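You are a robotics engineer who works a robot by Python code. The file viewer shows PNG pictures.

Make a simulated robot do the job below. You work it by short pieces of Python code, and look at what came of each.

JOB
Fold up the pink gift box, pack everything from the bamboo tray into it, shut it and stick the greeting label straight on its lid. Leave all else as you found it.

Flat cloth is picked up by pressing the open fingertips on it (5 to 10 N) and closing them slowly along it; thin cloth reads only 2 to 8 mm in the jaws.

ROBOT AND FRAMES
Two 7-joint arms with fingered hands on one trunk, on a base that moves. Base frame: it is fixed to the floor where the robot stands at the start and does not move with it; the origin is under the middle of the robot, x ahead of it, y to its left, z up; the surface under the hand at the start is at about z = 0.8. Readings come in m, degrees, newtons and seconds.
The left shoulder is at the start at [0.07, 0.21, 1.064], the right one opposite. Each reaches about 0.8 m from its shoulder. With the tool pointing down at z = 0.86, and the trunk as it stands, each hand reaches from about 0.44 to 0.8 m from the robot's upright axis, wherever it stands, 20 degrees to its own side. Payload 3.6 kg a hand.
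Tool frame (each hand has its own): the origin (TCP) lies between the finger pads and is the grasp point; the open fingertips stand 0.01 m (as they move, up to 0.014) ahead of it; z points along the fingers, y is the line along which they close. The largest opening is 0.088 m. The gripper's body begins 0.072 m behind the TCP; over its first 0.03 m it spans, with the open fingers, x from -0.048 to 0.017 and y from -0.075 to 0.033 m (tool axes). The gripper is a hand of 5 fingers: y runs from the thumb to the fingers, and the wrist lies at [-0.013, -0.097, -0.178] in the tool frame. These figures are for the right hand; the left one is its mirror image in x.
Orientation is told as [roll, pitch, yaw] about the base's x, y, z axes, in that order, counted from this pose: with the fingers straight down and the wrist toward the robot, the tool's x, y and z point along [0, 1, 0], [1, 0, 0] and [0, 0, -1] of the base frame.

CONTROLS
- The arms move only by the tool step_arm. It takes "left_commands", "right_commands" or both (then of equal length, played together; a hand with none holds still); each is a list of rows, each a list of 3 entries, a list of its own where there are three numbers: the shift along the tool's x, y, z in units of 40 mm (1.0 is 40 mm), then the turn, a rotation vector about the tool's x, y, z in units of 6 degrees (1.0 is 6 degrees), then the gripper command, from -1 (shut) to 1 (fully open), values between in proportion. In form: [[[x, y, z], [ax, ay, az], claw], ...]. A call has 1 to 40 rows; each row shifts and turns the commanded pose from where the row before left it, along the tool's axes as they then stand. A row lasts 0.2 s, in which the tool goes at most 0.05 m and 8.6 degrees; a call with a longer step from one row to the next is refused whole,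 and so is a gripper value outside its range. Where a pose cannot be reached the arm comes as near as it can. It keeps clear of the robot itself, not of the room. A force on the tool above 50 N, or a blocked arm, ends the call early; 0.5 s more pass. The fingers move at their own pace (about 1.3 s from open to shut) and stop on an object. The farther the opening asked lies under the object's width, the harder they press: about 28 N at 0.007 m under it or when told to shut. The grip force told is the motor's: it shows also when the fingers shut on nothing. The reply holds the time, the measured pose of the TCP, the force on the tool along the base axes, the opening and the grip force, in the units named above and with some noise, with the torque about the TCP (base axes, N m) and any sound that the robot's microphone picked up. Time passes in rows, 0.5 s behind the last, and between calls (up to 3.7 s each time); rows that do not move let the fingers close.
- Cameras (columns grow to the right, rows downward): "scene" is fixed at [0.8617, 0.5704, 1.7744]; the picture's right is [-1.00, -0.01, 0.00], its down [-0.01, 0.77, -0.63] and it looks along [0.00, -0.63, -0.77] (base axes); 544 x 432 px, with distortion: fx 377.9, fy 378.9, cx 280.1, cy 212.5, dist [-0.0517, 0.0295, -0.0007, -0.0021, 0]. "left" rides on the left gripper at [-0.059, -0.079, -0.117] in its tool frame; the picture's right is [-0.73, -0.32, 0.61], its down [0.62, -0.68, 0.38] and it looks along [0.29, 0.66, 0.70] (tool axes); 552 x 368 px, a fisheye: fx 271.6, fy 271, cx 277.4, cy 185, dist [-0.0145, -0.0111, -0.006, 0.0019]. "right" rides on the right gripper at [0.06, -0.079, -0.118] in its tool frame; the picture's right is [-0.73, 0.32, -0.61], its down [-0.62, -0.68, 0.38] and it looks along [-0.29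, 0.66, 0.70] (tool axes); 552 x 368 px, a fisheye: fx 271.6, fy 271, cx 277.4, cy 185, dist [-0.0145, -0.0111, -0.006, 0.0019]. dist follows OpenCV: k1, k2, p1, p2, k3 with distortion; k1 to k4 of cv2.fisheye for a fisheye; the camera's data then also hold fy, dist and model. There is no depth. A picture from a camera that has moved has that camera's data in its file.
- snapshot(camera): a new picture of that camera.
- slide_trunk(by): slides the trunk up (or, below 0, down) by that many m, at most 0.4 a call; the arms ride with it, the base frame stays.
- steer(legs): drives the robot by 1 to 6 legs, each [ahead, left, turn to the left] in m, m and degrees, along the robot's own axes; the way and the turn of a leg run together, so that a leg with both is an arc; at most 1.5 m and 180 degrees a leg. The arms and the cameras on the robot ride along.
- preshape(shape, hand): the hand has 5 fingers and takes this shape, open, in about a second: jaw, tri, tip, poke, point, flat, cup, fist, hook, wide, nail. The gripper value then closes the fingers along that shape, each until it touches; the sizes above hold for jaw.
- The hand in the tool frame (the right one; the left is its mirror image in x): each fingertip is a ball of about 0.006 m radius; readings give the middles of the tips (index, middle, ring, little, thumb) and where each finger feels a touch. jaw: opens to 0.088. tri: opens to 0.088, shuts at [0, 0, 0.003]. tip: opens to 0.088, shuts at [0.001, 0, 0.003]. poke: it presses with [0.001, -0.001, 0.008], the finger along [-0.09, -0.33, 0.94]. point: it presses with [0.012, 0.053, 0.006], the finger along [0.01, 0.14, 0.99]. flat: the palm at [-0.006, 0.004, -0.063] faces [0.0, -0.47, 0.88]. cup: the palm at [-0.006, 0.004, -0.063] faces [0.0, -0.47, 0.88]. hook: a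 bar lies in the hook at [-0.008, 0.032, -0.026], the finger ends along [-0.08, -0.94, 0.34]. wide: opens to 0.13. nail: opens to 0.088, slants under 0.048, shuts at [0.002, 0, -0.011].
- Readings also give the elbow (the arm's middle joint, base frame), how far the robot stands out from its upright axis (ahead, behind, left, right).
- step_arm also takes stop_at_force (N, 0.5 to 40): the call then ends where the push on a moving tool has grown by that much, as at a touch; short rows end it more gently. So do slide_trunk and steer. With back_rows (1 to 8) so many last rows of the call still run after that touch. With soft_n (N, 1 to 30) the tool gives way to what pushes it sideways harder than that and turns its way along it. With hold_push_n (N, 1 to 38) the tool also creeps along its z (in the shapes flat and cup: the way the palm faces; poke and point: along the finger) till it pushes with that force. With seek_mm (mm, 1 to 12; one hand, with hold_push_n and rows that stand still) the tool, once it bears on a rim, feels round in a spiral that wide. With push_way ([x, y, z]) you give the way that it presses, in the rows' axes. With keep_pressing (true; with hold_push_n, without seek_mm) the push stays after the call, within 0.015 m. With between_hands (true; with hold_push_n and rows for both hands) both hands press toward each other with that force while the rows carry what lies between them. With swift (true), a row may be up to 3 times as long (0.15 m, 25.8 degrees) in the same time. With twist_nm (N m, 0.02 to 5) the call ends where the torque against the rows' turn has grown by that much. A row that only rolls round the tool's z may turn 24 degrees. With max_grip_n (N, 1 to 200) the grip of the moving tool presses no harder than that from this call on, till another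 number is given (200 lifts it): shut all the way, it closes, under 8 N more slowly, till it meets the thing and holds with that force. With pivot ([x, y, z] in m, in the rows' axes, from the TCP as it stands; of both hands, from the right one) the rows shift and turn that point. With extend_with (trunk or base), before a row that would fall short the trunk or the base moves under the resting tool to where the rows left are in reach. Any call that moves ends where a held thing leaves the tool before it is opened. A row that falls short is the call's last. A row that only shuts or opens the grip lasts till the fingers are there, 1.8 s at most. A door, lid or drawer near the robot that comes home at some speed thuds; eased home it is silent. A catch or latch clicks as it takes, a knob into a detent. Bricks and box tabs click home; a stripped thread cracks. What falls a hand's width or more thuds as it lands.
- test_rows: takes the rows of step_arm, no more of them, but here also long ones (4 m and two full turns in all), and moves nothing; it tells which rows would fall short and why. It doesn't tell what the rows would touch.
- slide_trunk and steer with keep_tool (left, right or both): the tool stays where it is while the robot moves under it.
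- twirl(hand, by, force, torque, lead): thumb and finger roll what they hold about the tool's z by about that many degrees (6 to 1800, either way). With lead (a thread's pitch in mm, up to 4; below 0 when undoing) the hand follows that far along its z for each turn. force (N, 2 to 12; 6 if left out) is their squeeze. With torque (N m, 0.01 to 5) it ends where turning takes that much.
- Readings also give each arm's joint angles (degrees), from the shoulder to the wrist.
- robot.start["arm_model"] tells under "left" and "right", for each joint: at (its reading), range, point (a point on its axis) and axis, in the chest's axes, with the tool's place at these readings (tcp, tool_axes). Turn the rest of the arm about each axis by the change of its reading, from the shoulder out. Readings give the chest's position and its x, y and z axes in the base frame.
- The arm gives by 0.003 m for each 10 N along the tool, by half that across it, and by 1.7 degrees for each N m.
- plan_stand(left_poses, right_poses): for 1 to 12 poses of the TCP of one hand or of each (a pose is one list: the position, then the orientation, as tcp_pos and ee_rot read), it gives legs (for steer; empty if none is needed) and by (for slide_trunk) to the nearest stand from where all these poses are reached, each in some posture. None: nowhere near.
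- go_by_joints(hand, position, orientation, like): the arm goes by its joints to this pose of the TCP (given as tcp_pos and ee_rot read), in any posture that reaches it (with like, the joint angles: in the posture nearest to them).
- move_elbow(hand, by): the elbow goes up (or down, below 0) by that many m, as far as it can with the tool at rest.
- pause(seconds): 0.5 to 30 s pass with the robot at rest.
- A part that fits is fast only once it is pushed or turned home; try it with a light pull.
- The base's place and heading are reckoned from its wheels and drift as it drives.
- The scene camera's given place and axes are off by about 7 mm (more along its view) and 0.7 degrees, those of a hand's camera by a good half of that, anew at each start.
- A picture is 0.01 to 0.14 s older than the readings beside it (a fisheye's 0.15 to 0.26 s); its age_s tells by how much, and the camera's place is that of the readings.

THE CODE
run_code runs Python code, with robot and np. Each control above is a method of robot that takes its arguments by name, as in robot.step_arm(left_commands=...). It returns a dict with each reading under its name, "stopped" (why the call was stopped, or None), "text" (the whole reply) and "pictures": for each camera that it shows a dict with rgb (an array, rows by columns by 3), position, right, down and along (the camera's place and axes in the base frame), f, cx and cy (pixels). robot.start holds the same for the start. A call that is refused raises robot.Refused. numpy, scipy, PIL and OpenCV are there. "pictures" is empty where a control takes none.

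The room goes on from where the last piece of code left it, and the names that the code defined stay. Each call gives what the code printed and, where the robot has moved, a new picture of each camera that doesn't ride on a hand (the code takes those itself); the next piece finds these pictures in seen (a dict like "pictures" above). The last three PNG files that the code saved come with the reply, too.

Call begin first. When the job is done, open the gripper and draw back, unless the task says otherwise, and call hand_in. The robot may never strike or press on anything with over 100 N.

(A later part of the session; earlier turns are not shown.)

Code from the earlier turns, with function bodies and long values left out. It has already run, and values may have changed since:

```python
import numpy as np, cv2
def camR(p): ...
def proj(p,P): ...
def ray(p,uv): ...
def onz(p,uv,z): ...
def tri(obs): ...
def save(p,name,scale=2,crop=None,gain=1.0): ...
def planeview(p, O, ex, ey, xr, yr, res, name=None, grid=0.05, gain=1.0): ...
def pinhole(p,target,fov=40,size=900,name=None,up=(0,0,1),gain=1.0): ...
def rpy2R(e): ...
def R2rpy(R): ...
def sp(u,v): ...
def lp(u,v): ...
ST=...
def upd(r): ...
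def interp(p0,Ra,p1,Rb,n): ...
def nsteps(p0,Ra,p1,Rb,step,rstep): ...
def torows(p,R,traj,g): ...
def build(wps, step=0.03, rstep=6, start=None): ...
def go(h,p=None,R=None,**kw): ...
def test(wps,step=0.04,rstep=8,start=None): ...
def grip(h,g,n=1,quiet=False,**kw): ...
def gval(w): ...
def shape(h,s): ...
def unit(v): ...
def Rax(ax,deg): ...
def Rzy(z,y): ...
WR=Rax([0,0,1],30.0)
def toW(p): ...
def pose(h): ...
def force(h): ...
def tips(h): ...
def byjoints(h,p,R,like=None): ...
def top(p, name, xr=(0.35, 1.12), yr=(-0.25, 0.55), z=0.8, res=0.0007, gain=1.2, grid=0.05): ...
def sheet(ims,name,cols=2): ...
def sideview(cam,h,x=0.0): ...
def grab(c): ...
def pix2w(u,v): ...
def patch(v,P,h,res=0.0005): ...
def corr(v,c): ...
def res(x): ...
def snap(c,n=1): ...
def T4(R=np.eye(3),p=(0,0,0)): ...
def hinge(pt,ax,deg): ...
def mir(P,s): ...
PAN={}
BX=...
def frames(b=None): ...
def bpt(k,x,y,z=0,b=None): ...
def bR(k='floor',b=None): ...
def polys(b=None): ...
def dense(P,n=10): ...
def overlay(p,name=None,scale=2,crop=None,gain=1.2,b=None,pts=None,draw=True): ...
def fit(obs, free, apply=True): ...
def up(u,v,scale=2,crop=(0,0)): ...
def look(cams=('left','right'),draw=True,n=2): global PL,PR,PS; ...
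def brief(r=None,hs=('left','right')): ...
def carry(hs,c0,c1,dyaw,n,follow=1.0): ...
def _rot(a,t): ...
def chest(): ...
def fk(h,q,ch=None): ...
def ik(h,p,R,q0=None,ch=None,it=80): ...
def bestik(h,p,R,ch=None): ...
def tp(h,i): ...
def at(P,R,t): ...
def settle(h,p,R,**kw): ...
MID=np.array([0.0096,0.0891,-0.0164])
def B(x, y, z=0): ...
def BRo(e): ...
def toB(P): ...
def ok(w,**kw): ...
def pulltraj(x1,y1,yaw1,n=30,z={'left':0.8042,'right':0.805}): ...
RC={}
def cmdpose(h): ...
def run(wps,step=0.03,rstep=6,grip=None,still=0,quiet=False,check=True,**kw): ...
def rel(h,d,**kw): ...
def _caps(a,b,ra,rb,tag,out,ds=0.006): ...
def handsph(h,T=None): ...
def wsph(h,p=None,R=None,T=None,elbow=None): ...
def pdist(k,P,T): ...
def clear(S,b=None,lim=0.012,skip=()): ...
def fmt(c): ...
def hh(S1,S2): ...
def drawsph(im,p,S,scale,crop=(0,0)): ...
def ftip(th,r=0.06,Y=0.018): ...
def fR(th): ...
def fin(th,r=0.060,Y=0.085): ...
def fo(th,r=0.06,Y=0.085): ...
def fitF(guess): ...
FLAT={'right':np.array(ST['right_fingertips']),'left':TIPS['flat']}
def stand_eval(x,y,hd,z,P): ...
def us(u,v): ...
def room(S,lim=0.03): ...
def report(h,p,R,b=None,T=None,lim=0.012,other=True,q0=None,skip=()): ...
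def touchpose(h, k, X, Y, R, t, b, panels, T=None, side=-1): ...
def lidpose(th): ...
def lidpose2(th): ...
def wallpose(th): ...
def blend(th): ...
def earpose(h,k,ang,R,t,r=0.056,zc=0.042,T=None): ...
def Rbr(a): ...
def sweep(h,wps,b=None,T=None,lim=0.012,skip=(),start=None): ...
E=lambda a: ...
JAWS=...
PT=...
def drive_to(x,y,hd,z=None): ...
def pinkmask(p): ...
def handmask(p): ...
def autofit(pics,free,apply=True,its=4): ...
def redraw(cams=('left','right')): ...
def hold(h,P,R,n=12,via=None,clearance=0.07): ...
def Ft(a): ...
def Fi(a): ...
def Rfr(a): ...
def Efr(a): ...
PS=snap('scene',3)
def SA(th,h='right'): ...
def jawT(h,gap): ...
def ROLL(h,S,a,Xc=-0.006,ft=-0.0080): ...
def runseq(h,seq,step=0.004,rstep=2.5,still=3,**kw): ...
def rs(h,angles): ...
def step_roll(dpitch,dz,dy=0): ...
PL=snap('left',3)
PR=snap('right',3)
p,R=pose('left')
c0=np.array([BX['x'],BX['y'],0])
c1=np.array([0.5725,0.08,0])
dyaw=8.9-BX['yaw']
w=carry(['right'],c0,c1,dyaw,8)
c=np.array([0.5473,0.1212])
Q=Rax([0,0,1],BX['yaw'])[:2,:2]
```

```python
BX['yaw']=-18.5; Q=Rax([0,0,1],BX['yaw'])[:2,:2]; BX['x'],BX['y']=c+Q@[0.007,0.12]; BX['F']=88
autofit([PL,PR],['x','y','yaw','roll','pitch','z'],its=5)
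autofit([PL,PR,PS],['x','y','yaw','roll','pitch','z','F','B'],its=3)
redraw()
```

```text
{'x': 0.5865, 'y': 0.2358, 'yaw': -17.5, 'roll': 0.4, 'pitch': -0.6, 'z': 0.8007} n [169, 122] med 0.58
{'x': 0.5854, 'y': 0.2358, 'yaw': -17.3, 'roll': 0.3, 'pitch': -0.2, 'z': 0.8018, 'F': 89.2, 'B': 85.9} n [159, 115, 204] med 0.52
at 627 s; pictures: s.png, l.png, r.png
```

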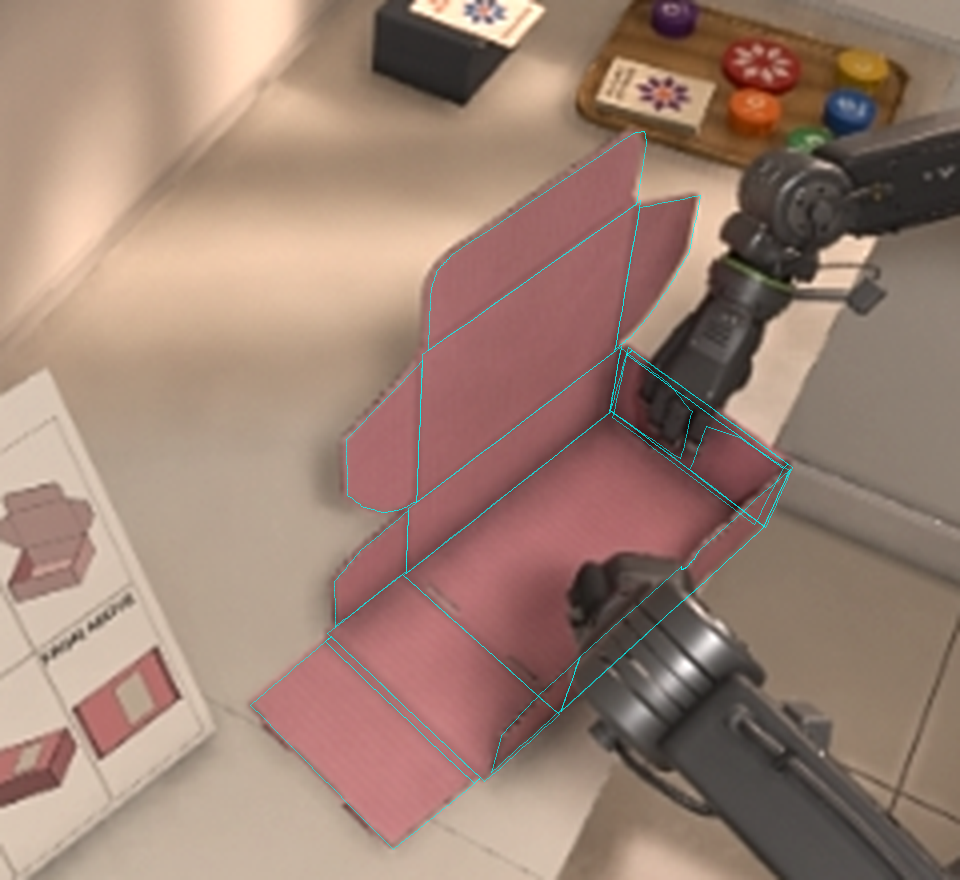

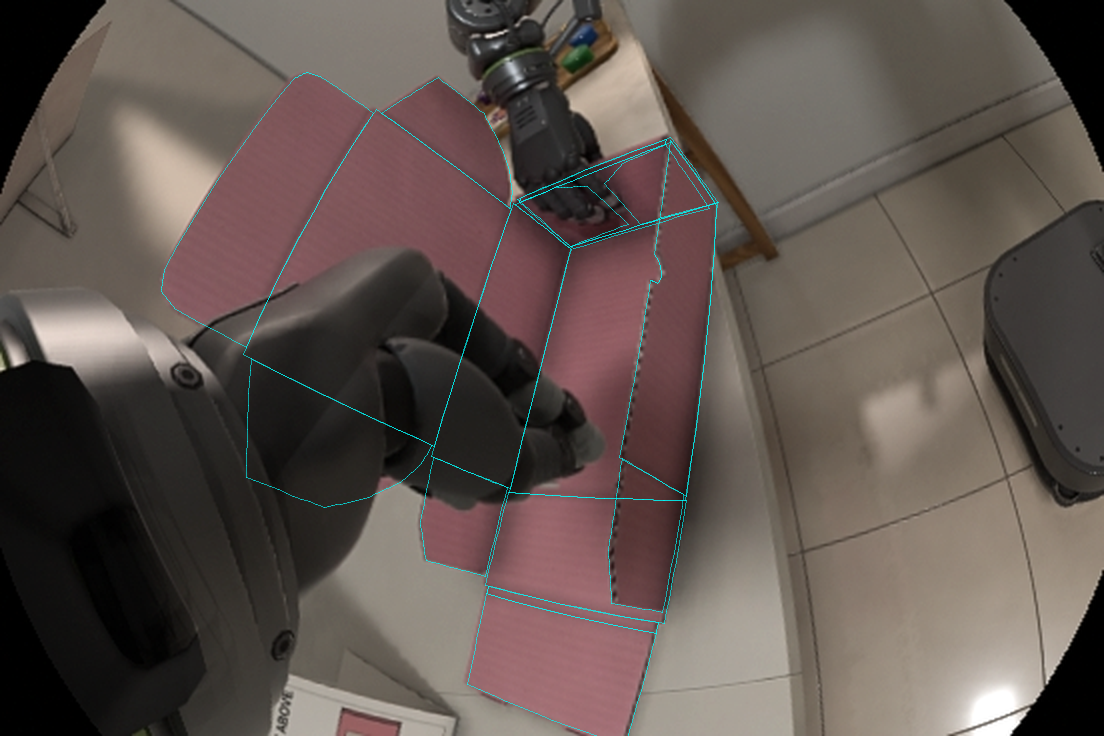

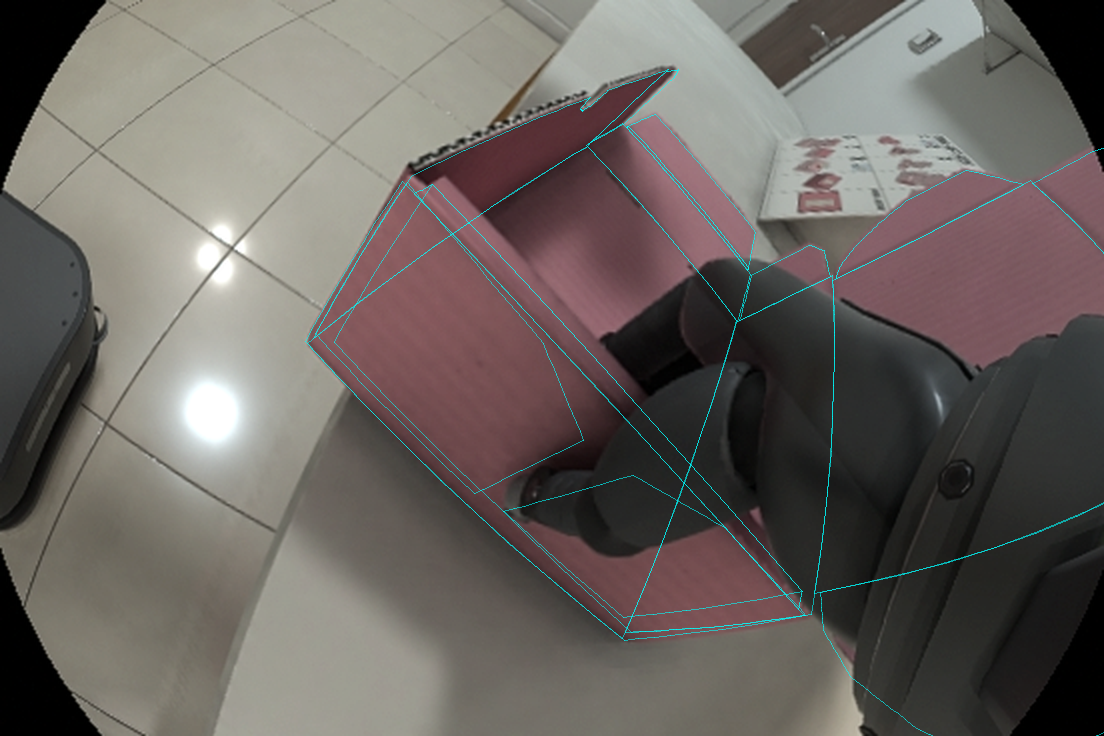

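```python
BX.update(roll=0,pitch=0,z=0.802)
c0=np.array([BX['x'],BX['y'],0]); c1=np.array([0.5725,0.08,0]); dyaw=8.9-BX['yaw']
w=carry(['right'],c0,c1,dyaw,8)
P=[('right',*pose('right')),('right',*w['right'][3]),('right',*w['right'][-1])]
for s in [(-0.05,0.157,5,1.135),(-0.05,0.157,5,1.08),(-0.05,0.157,5,1.04),(0.0,0.1,10,1.08),(0.03,0.05,10,1.08)]: stand_eval(*s,P)
# left-side poses at target
sv=dict(BX); BX.update(x=0.5725,y=0.08,yaw=8.9,F=88,B=86)
PIL_=PT['left'][0].copy(); PIL_[1]=0.0521
def Rfl(a): return BRo([0,np.interp(a,[0,60,130],[-18,-18,-16]),-np.interp(a,[0,30,90,130],[30,45,80,88])])
def Efl(a): return earpose('left','Fl',a,Rfl(a),PIL_,r=0.058,zc=np.interp(a,[0,10,70],[0.014,0.015,0.036]),T=PT['left'])
def Rbl(a): return BRo([0,np.interp(a,[0,60,130],[-16,-12,-10]),-np.interp(a,[0,40,90,130],[108,105,85,68])])
def Ebl(a): return earpose('left','Bl',a,Rbl(a),MID,r=np.interp(a,[0,60],[0.045,0.054]),T=FLAT['left'])
HP=('right',B(0.0,-0.012,0.0115),BRo([0,-4.5,61]))
P1=[('left',*Ebl(a)[:2]) for a in(0,40,90,128)]+[HP]
P2=[('left',*Efl(a)[:2]) for a in(0,40,90,124)]+[HP]
print('back ear')
for s in [(-0.05,0.16,-5,1.135),(0.05,0.25,-25,1.12),(0.05,0.30,-25,1.12),(0.05,0.2,-15,1.1),(0.08,0.2,-15,1.1),(0.05,0.16,-5,1.1),(0.08,0.3,-30,1.1)]: stand_eval(*s,P1)
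print('front ear')
for s in [(-0.05,0.16,-5,1.135),(-0.08,0.16,-5,1.12),(-0.05,0.25,-15,1.12),(-0.03,0.30,-25,1.12),(0.0,0.2,-15,1.1)]: stand_eval(*s,P2)
BX.update(sv)
```

```text
(-0.05, 0.157, 5, 1.135)    36    17   -13
(-0.05, 0.157, 5, 1.08)    35    15   -13
(-0.05, 0.157, 5, 1.04)    32    13   -15
(0.0, 0.1, 10, 1.08)    31    27    10
(0.03, 0.05, 10, 1.08)    33    35    17
back ear
(-0.05, 0.16, -5, 1.135)   -62   -18    40    50    37
(0.05, 0.25, -25, 1.12)    23    35    27    19    34
(0.05, 0.3, -25, 1.12)    28    40    28    22    30
(0.05, 0.2, -15, 1.1)    14    26    33    23    30
(0.08, 0.2, -15, 1.1)    19    30    26    16    33
(0.05, 0.16, -5, 1.1)     3    19    41    30    37
(0.08, 0.3, -30, 1.1)    33    39    17    10    31
front ear
(-0.05, 0.16, -5, 1.135)    17    31    41    39    37
(-0.08, 0.16, -5, 1.12)    20    36    39    41    24
(-0.05, 0.25, -15, 1.12)    12    23    50    46    -6
(-0.03, 0.3, -25, 1.12)     7    14    38    45   -28
(0.0, 0.2, -15, 1.1)    -7    10    35    40    37
at 627 s; pictures: none, as the robot has not moved
```

```python
def base(): return WR@np.r_[ST['robot x, y, heading'][:2],0], ST['robot x, y, heading'][2]+30
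b,h0=base(); d=Rax([0,0,1],-h0)@(np.array([0.0,0.10,0])-b)
r=upd(robot.steer(legs=[[float(d[0]),float(d[1]),0],[0,0,5.0]],keep_tool='right')); RC.clear(); brief(r); print(base(),chest()[0])
w=carry(['right'],c0,c1,dyaw,8)
r=run(w,step=0.008,rstep=1.5,still=3)
BX.update(x=0.5725,y=0.08,yaw=8.9)
look()
```

```text
L [0.5311 0.4133 0.9781] [  0.3  -4.7 -65.6] F [ 0.1 -1.1  0.6] gap 0.0 gf 10.1 elb [0.21 0.58 1.14]
  R [0.5461 0.1201 0.841 ] [ 0.2 -1.6 81.4] F [ 0.4 -0.1  0.8] gap 0.0009 gf 20.0 elb [ 0.38 -0.22  1.07]
  * right_touch: [[0.005, 0.0053, 0.0035], [-0.0096, 0.003, 0.0036], [-0.0218, 0.0015, -0.001], [-0.0349, -0.0008, -0.0114], [-0.0007, -0.0052, 0.0027]]
(array([0.0062, 0.1049, 0.    ]), 9.399999999999999) [0.0066 0.1044 1.1376]
  R [ 0.5886 -0.0418  0.8404] [  0.2  -1.6 107.5] F [-0.   0.2 -0.9] gap 0.0014 gf 20.0 elb [ 0.37 -0.25  1.07]
  * right_mean force: [0.03, 0.19, -0.63]
  * right_touch: [[0.0071, 0.0041, 0.0039], [-0.0079, 0.0021, 0.0032], [-0.0216, 0.001, -0.0018], [-0.0356, -0.0006, -0.0114], [0.0, -0.0064, 0.0024]]
at 641 s; pictures: scene, s.png, l.png, r.png
```

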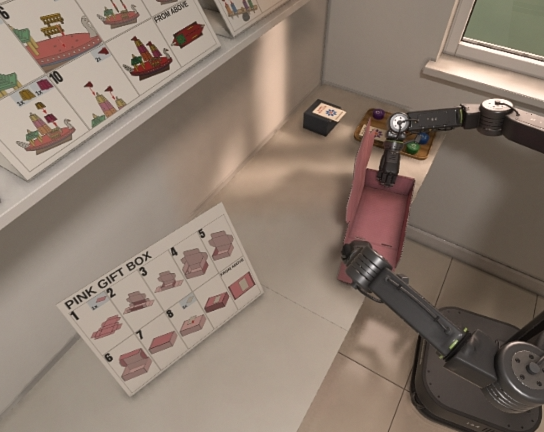

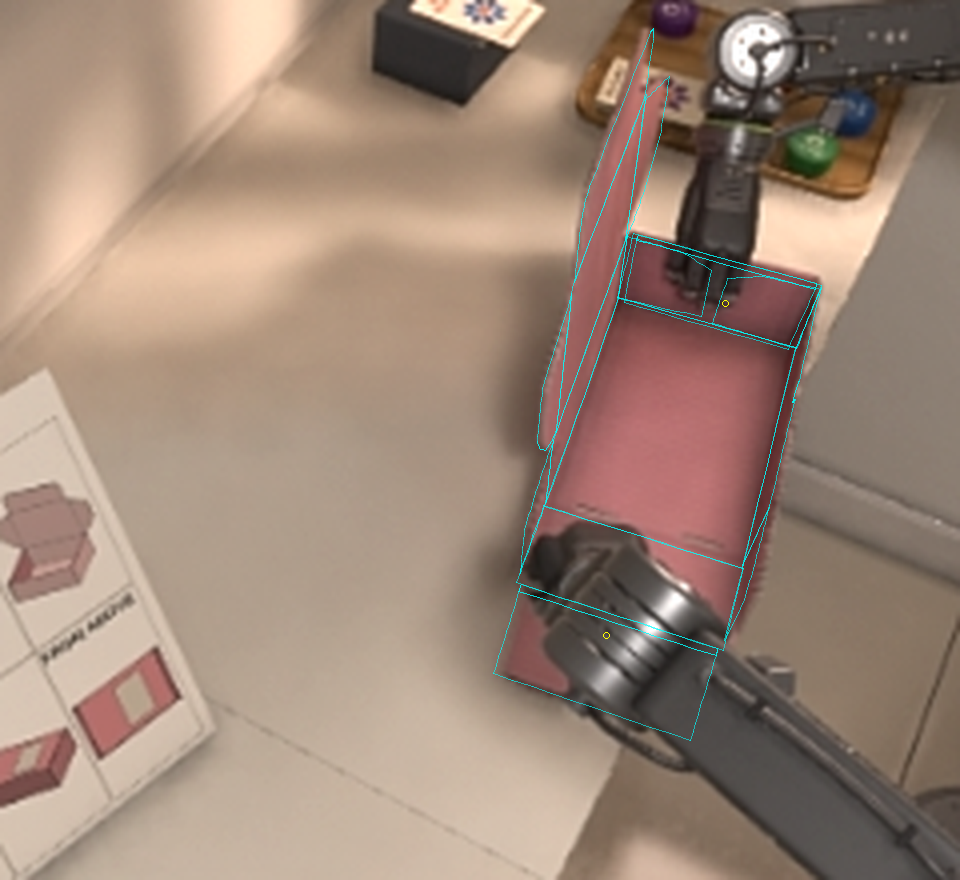

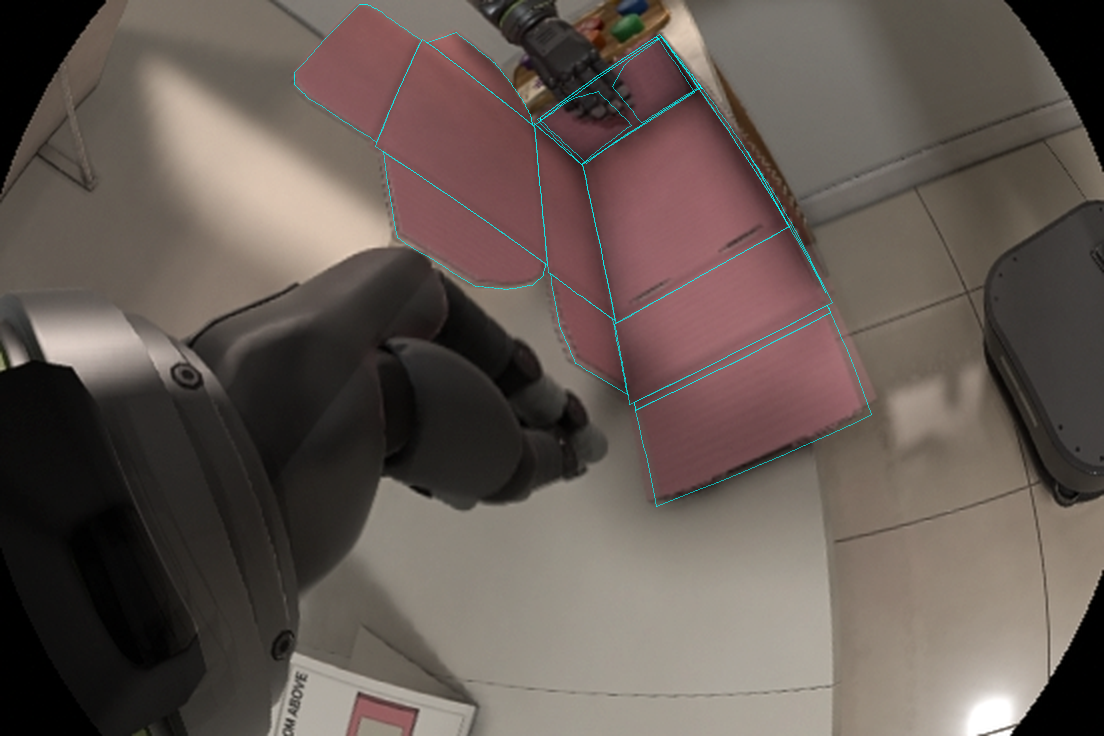

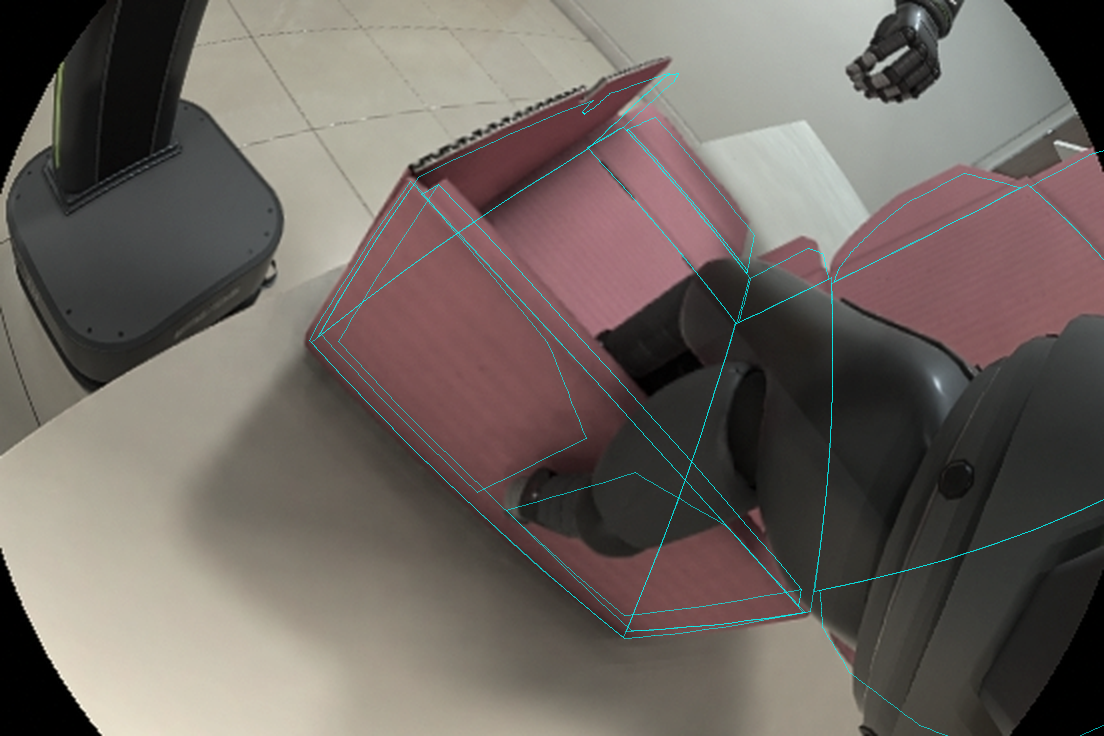

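```python
r=grip('right',gval(0.03),6)
p,R=pose('right')
r=run({'right':[(p+[0,0,0.075],R),(p+[-0.06,0,0.13],BRo([0,-5,65]))]},step=0.015,quiet=True)
b,h0=base(); Q=Rax([0,0,1],h0)
r=go('left',b+Q@[0.42,0.36,0.98],Q@rpy2R([0,-10,-60]),step=0.03)
drive_to(0.05,0.25,-25,1.12)
look()
```

```text
R [ 0.5885 -0.0419  0.8405] [  0.2  -1.6 107.6] F [0.5 0.1 0.8] gap 0.0307 gf 0.0 elb [ 0.37 -0.25  1.07]
  * right_mean force: [0.09, -0.02, -0.23]
  L [0.363  0.5294 0.9808] [ -0.1 -10.1 -50.7] F [ 0.9 -0.9  0. ] gap 0.0 gf 9.8 elb [-0.    0.63  1.14]
None
  L [0.5811 0.4019 0.9668] [ -0.2 -10.  -84.5] F [-0.1  0.5 -0.2] gap 0.0 gf 10.4 elb [0.33 0.69 1.12]
  R [ 0.401  -0.1632  0.9567] [ 0.2 -5.1 39.9] F [0.2 0.5 0.5] gap 0.0307 gf 0.1 elb [ 0.03 -0.28  1.14]
[0.0469 0.2502 1.1212] -24.299999999999997
at 658 s; pictures: scene, s.png, l.png, r.png
```

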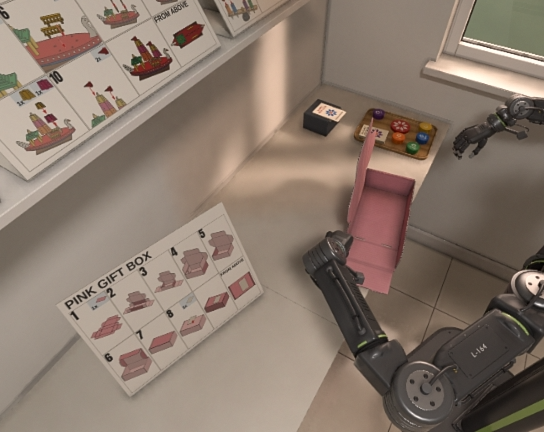

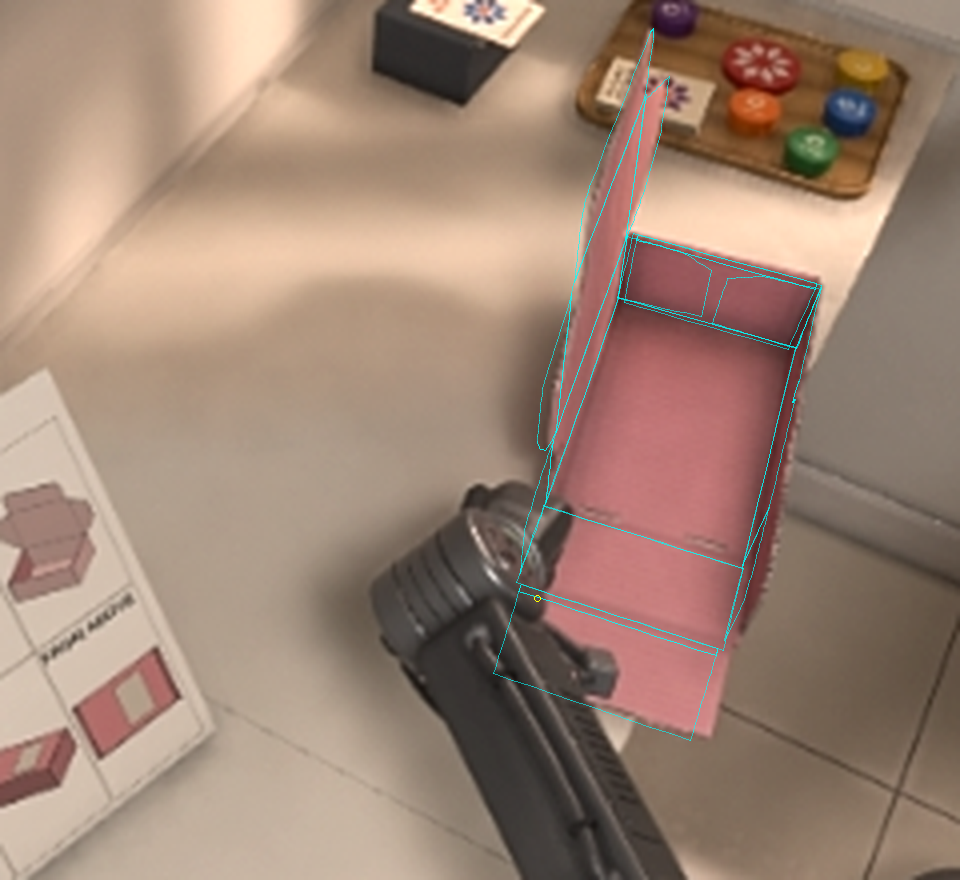

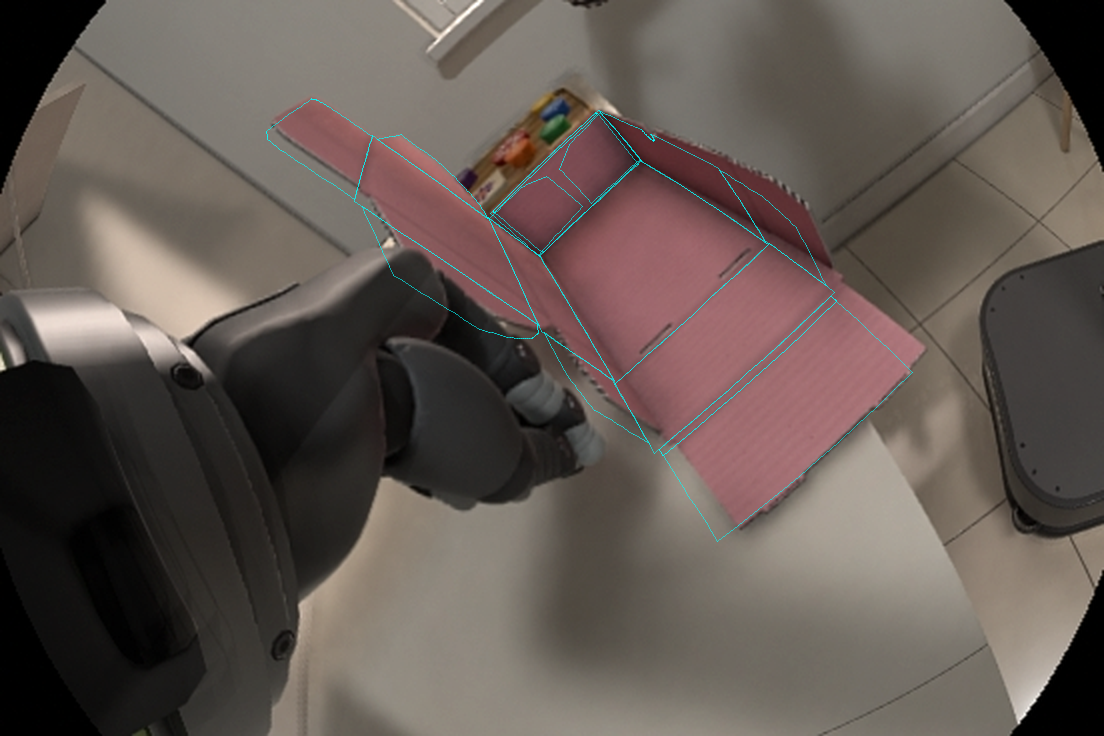

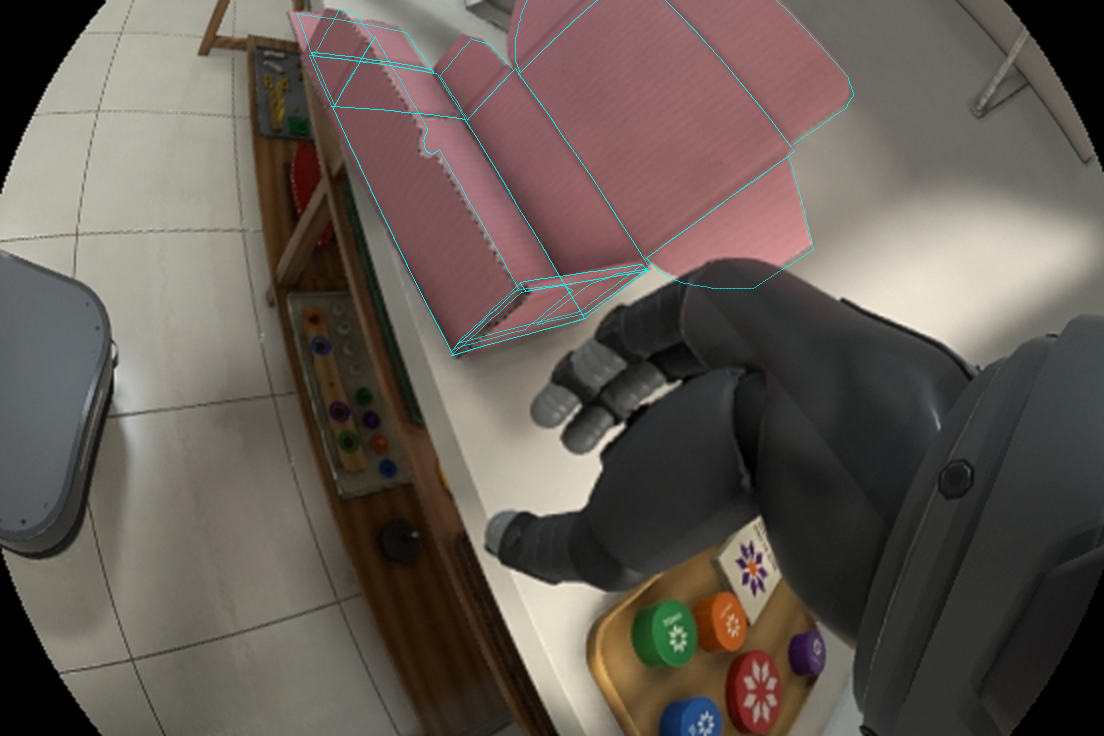

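```python
autofit([PL,PR],['x','y','yaw','F','B'],its=5)
autofit([PL,PR],['x','y','yaw','F','B','lid','Wl','Wr','Fl','Bl'],its=3,apply=False)
redraw()
for Y,yw in((0.0,60),(0.03,60),(0.05,60),(0.05,70),(0.03,75)):
    R=BRo([0,-4.5,yw]); p=B(0.005,Y,0.0115); print(Y,yw,end=' '); report('right',p,R,T=JAWS['right'],skip=('floor',),other=False)
    S=wsph('right',p,R,JAWS['right']); print('   ',[hh(S,wsph('left',*Ebl(a)[:2],FLAT['left'])) for a in(90,110,128)],[fmt(clear(S,dict(BX,Bl=128),skip=('floor',)))])
for a in(0,20,40,60,90,110,128):
    p,R,b,off=Ebl(a); print(a,p,round(off,4),end=' '); report('left',p,R,b,T=FLAT['left'],other=False)
```

```text
{'x': 0.5697, 'y': 0.0784, 'yaw': 11.2, 'F': 87.4, 'B': 86.3} n [229, 189] med 0.55
{'x': 0.5699, 'y': 0.078, 'yaw': 11.2, 'F': 88.0, 'B': 86.0, 'lid': 0.4, 'Wl': 0.1, 'Wr': 8.3, 'Fl': -3.0, 'Bl': 0.5} n [224, 192] med 0.47
0.0 60 ik  29 | table/thumb:2 table/index:3 table/middle:3 table/ring:6 | 
    ['index-middle:91', 'index-middle:72', 'index-index:58'] ['table/thumb:2 table/index:3 table/middle:3 table/ring:6']
0.03 60 ik  32 | table/thumb:2 table/index:3 table/middle:3 table/ring:6 | 
    ['index-middle:61', 'index-middle:43', 'index-index:28'] ['table/thumb:2 table/index:3 table/middle:3 table/ring:6']
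0.05 60 ik  32 | table/thumb:2 table/index:3 table/middle:3 table/ring:6 | 
    ['index-middle:42', 'middle-middle:24', 'index-index:8'] ['Bl/middle:-4 table/thumb:2 Bl/index:3 table/index:3 table/middle:3 table/ring:6 Bl/ring:11 Bl/palm:12']
0.05 70 ik  25 | table/thumb:2 table/index:3 table/middle:3 table/ring:6 | 
    ['middle-middle:40', 'middle-middle:21', 'index-index:8'] ['Bl/middle:-8 table/thumb:2 table/index:3 table/middle:3 Bl/ring:5 table/ring:6 Bl/index:7 Bl/palm:10']
0.03 75 ik  18 | table/thumb:2 table/index:3 table/middle:3 table/ring:6 | 
    ['middle-middle:58', 'middle-middle:40', 'middle-middle:26'] ['table/thumb:2 table/index:3 table/middle:3 table/ring:6 Bl/middle:10']
0 [0.6391 0.3419 0.8022] 0.0215 ik  20 | Bl/index:0 | 
20 [0.6133 0.3437 0.8056] 0.0157 ik  27 | Bl/index:0 Bl/middle:9 | 
40 [0.5886 0.3344 0.8091] 0.0091 ik  33 | Bl/index:0 Bl/middle:2 | 
60 [0.5621 0.3186 0.8121] 0.0068 ik  37 | Bl/middle:0 Bl/index:2 | 
90 [0.5397 0.2864 0.8141] 0.0068 ik  25 | Bl/middle:0 Bl/index:9 Bl/ring:9 | 
110 [0.533  0.2627 0.8148] 0.0068 ik  20 | Bl/middle:0 Bl/ring:5 | 
128 [0.5328 0.2421 0.8152] 0.0068 ik  18 | Bl/middle:0 Bl/ring:2 |
at 658 s; pictures: s.png, l.png, r.png
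```

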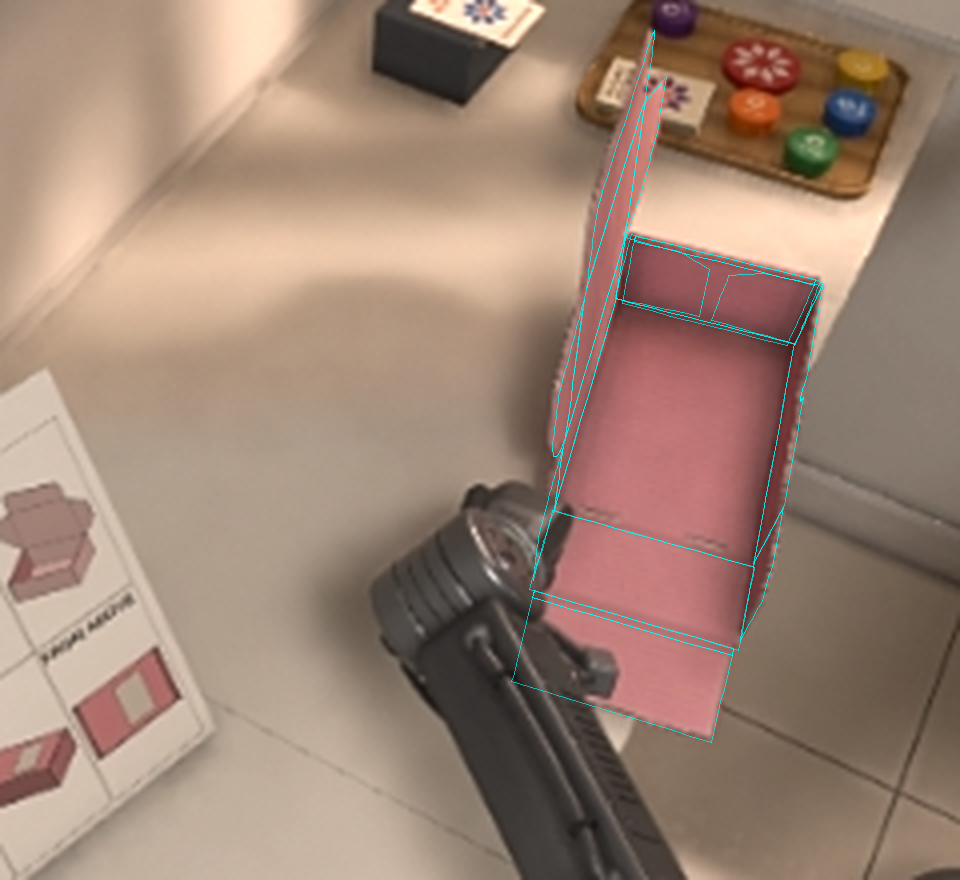

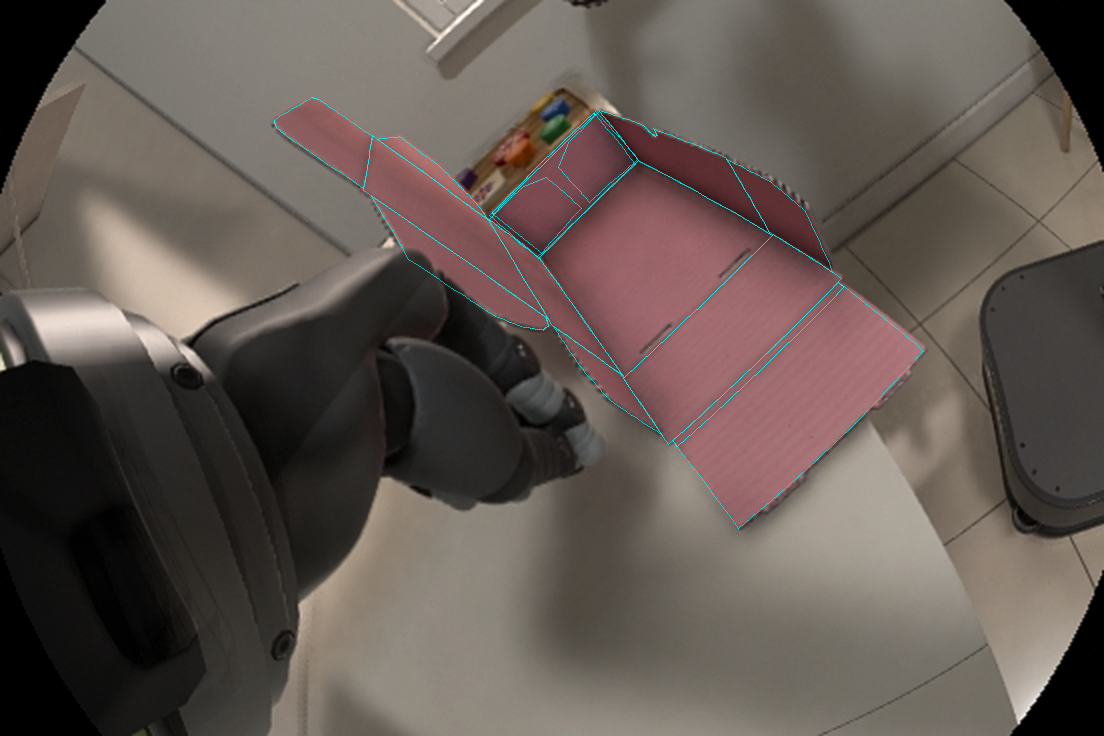

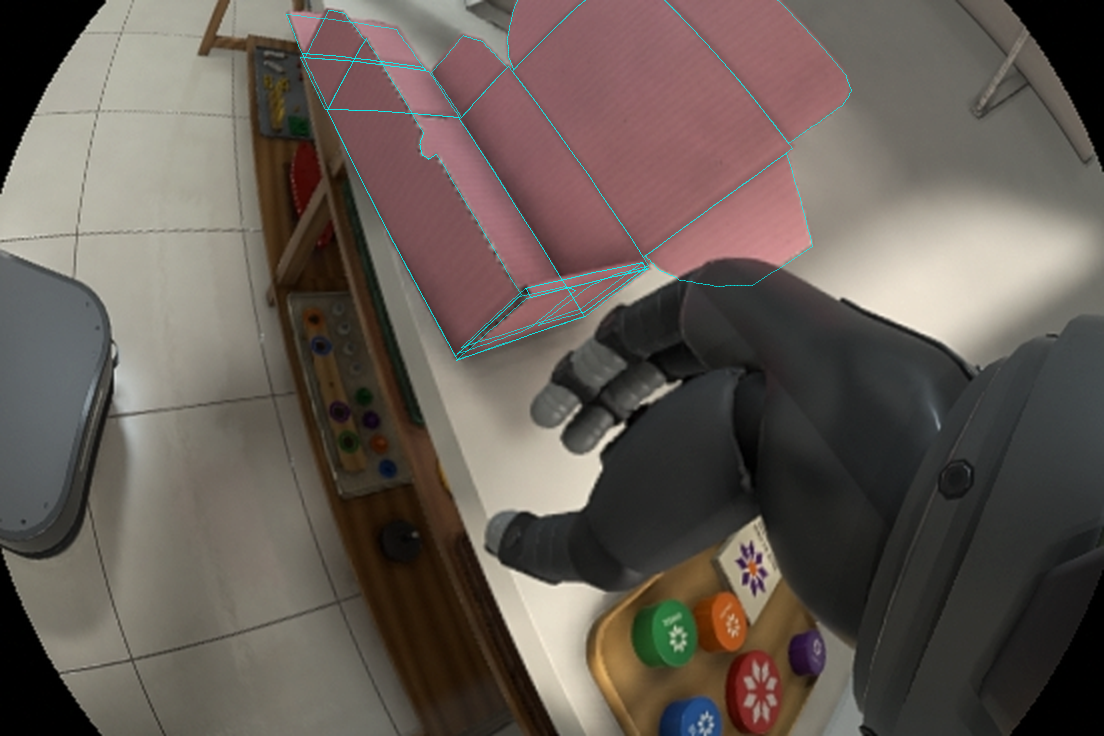

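```python
BX['Wr']=8
grip('right',-1,1,max_grip_n=10,quiet=True)
R=BRo([0,-4.5,60]); P=B(0.003,0.015,0.0115)
r=hold('right',P,R,13,via=[(B(-0.03,-0.06,0.16),R)],clearance=0.12)
shape('left','flat')
p,R,b,off=Ebl(0); n=bR()[:,0]
w=[(p+n*0.015+bR()[:,1]*0.06+[0,0,0.10],R),(p+n*0.015+bR()[:,1]*0.04,R),(p+n*0.008,R)]
sweep('left',w)
print(tips('left'),np.array(ST['left_fingertips']))
```

```text
sweep ik 21 |  | index-middle:251
  R [0.5698 0.094  0.8131] [ 0.2 -4.7 71.2] F [-1.4 -1.2 11.5] gap 0.0 gf 10.0 elb [ 0.28 -0.12  1.06]
  * right_mean force: [-1.36, -0.45, 10.83]
sweep ik 11 | Bl/index:7 card/wrist:23 | middle-middle:148
[[0.5769 0.3305 0.9966]
 [0.5972 0.3251 0.9917]
 [0.6142 0.3338 0.9973]
 [0.6325 0.3563 1.0024]
 [0.5445 0.3646 1.013 ]] [[-0.0108  0.0768 -0.0153]
 [ 0.0089  0.0832 -0.0093]
 [ 0.0266  0.0772 -0.0161]
 [ 0.047   0.0578 -0.0248]
 [-0.0399  0.0432 -0.0379]]
at 673 s; pictures: scene
```

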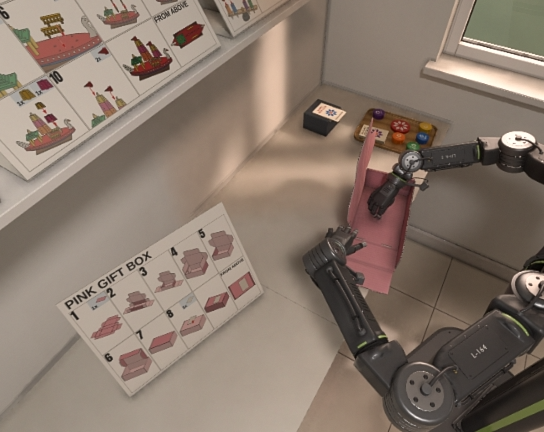

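```python
r=grip('left',1,3,quiet=True); print(np.array(ST['left_fingertips']))
p,R,b,off=Ebl(0); n=bR()[:,0]
w=[(p+n*0.010+bR()[:,1]*0.045+[0,0,0.10],R),(p+n*0.012+bR()[:,1]*0.03,R),(p+n*0.008,R)]
sweep('left',w,lim=0.02)
r=run({'left':w},step=0.015,still=2)
r=run({'left':[Ebl(a)[:2] for a in(0,15,30,45,60)]},step=0.005,rstep=3,still=3,stop_at_force=6)
brief(r,['right'])
BX['Bl']=60
look()
```

```text
[[-0.01    0.0808 -0.0213]
 [ 0.0084  0.0891 -0.0157]
 [ 0.0276  0.0819 -0.0202]
 [ 0.0464  0.0629 -0.0301]
 [-0.0342  0.0464 -0.0399]]
sweep ik 13 | Bl/index:7 card/wrist:23 | middle-middle:144
  L [0.6467 0.3444 0.802 ] [ -0.1 -15.9 -96.9] F [0.2 0.3 0.3] gap 0.0807 gf 0.1 elb [0.43 0.6  1.06]
  * left_mean force: [-0.01, 0.04, 0.14]
  L [0.5619 0.3195 0.812 ] [ -0.1 -12.1 -85.9] F [ 0.5  1.  -0.3] gap 0.0807 gf 0.2 elb [0.39 0.65 1.09]
  * left_mean force: [1.0, 0.58, 0.15]
  * left_touch: [-, [0.0049, 0.0951, -0.0148], -, -, -]
  R [0.57   0.0941 0.813 ] [ 0.2 -4.7 71.2] F [-1.2 -1.3 11.3] gap 0.0 gf 10.0 elb [ 0.28 -0.12  1.06]
  * left_touch: [-, [0.0049, 0.0951, -0.0148], -, -, -]
  * right_mean force: [-1.69, -0.2, 10.94]
at 683 s; pictures: scene, s.png, l.png, r.png
```

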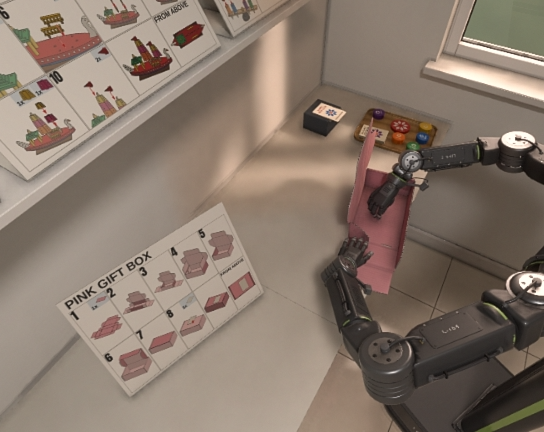

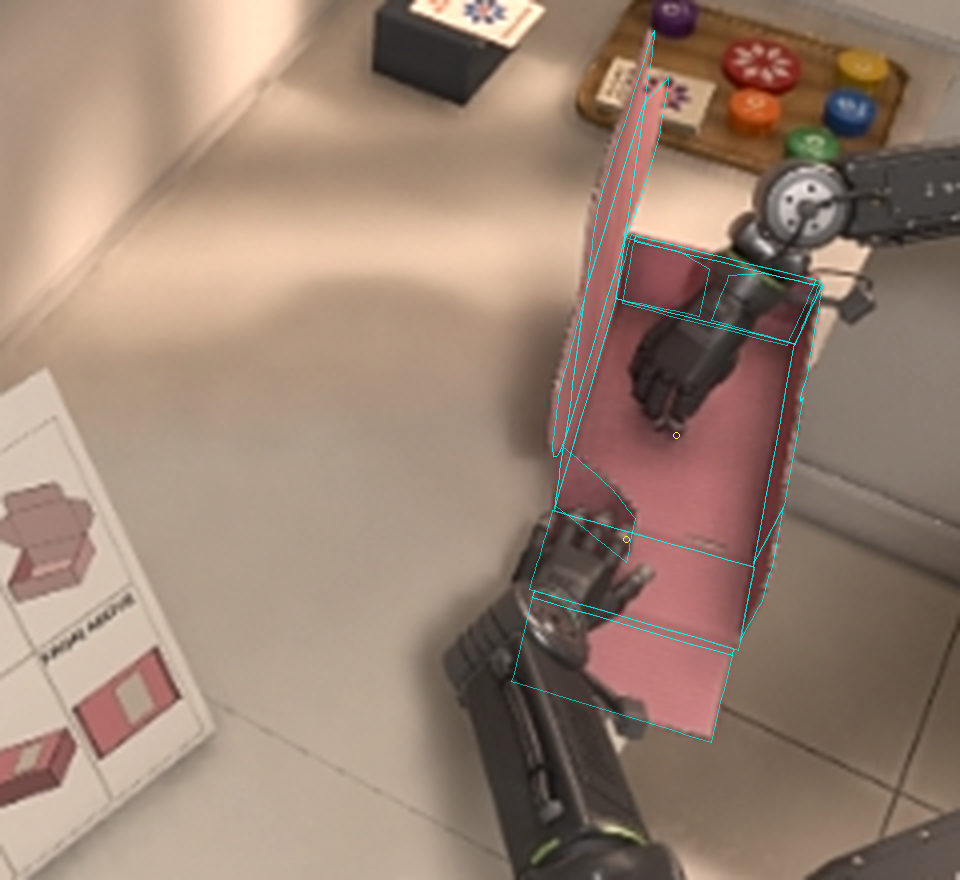

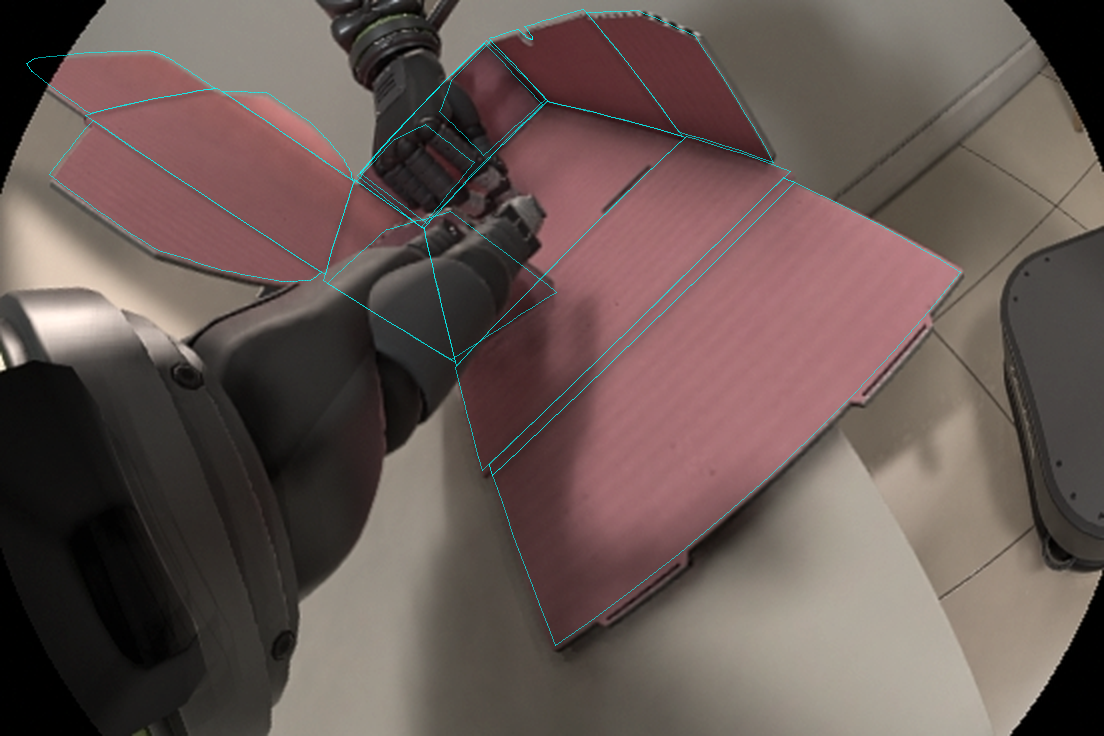

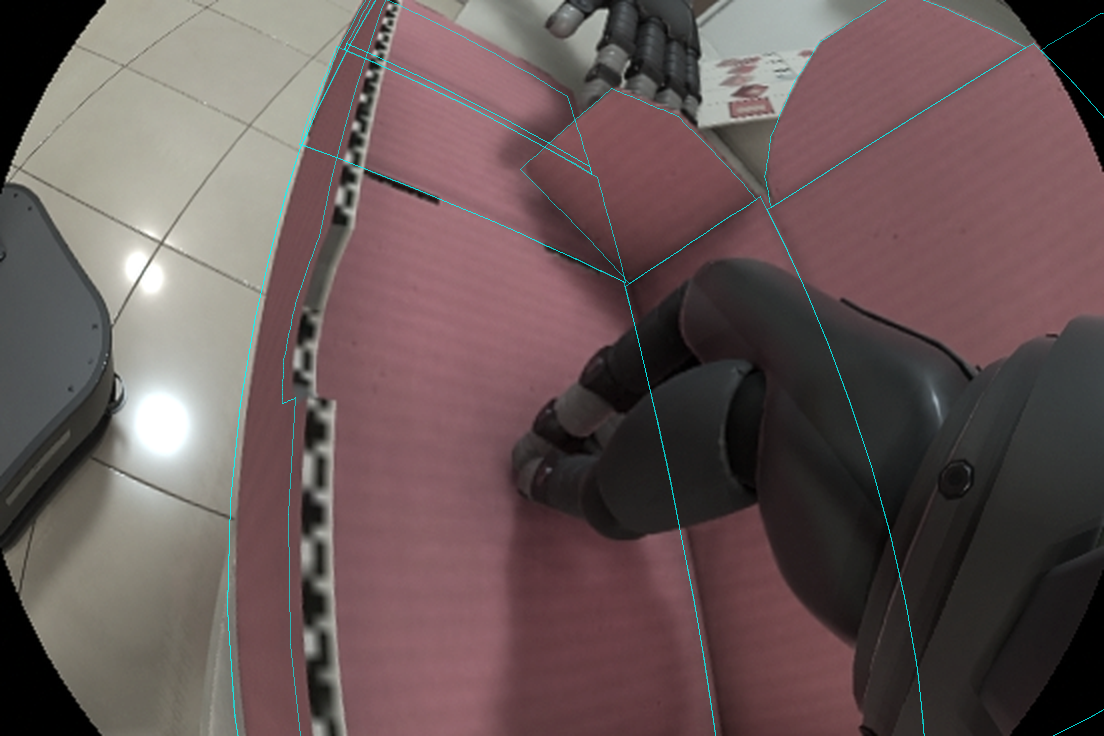

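```python
r=run({'left':[Ebl(a)[:2] for a in(75,90,105,118,128)]},step=0.005,rstep=3,still=4,stop_at_force=6)
PR1=snap('right',2)
r=run({'left':[Ebl(a)[:2] for a in(115,100,85,72)]},step=0.006,rstep=3,still=3)
BX['Bl']=92
look()
overlay(PR1,'s.png',2,b=dict(BX,Bl=128))
```

```text
L [0.5319 0.2425 0.8158] [  0.2 -10.1 -57.9] F [-0.7 -0.6 -0.1] gap 0.0807 gf 0.1 elb [0.41 0.63 1.07]
  * left_mean force: [-0.1, 0.73, -0.23]
  * left_touch: [-, [0.0119, 0.0965, -0.0168], -, -, -]
  L [0.5508 0.3076 0.8129] [  0.2 -11.5 -81. ] F [ 0.3  0.5 -0.1] gap 0.0807 gf 0.0 elb [0.38 0.65 1.1 ]
  * left_mean force: [-0.23, 0.35, 0.37]
at 692 s; pictures: scene, l.png, r.png, s.png
```

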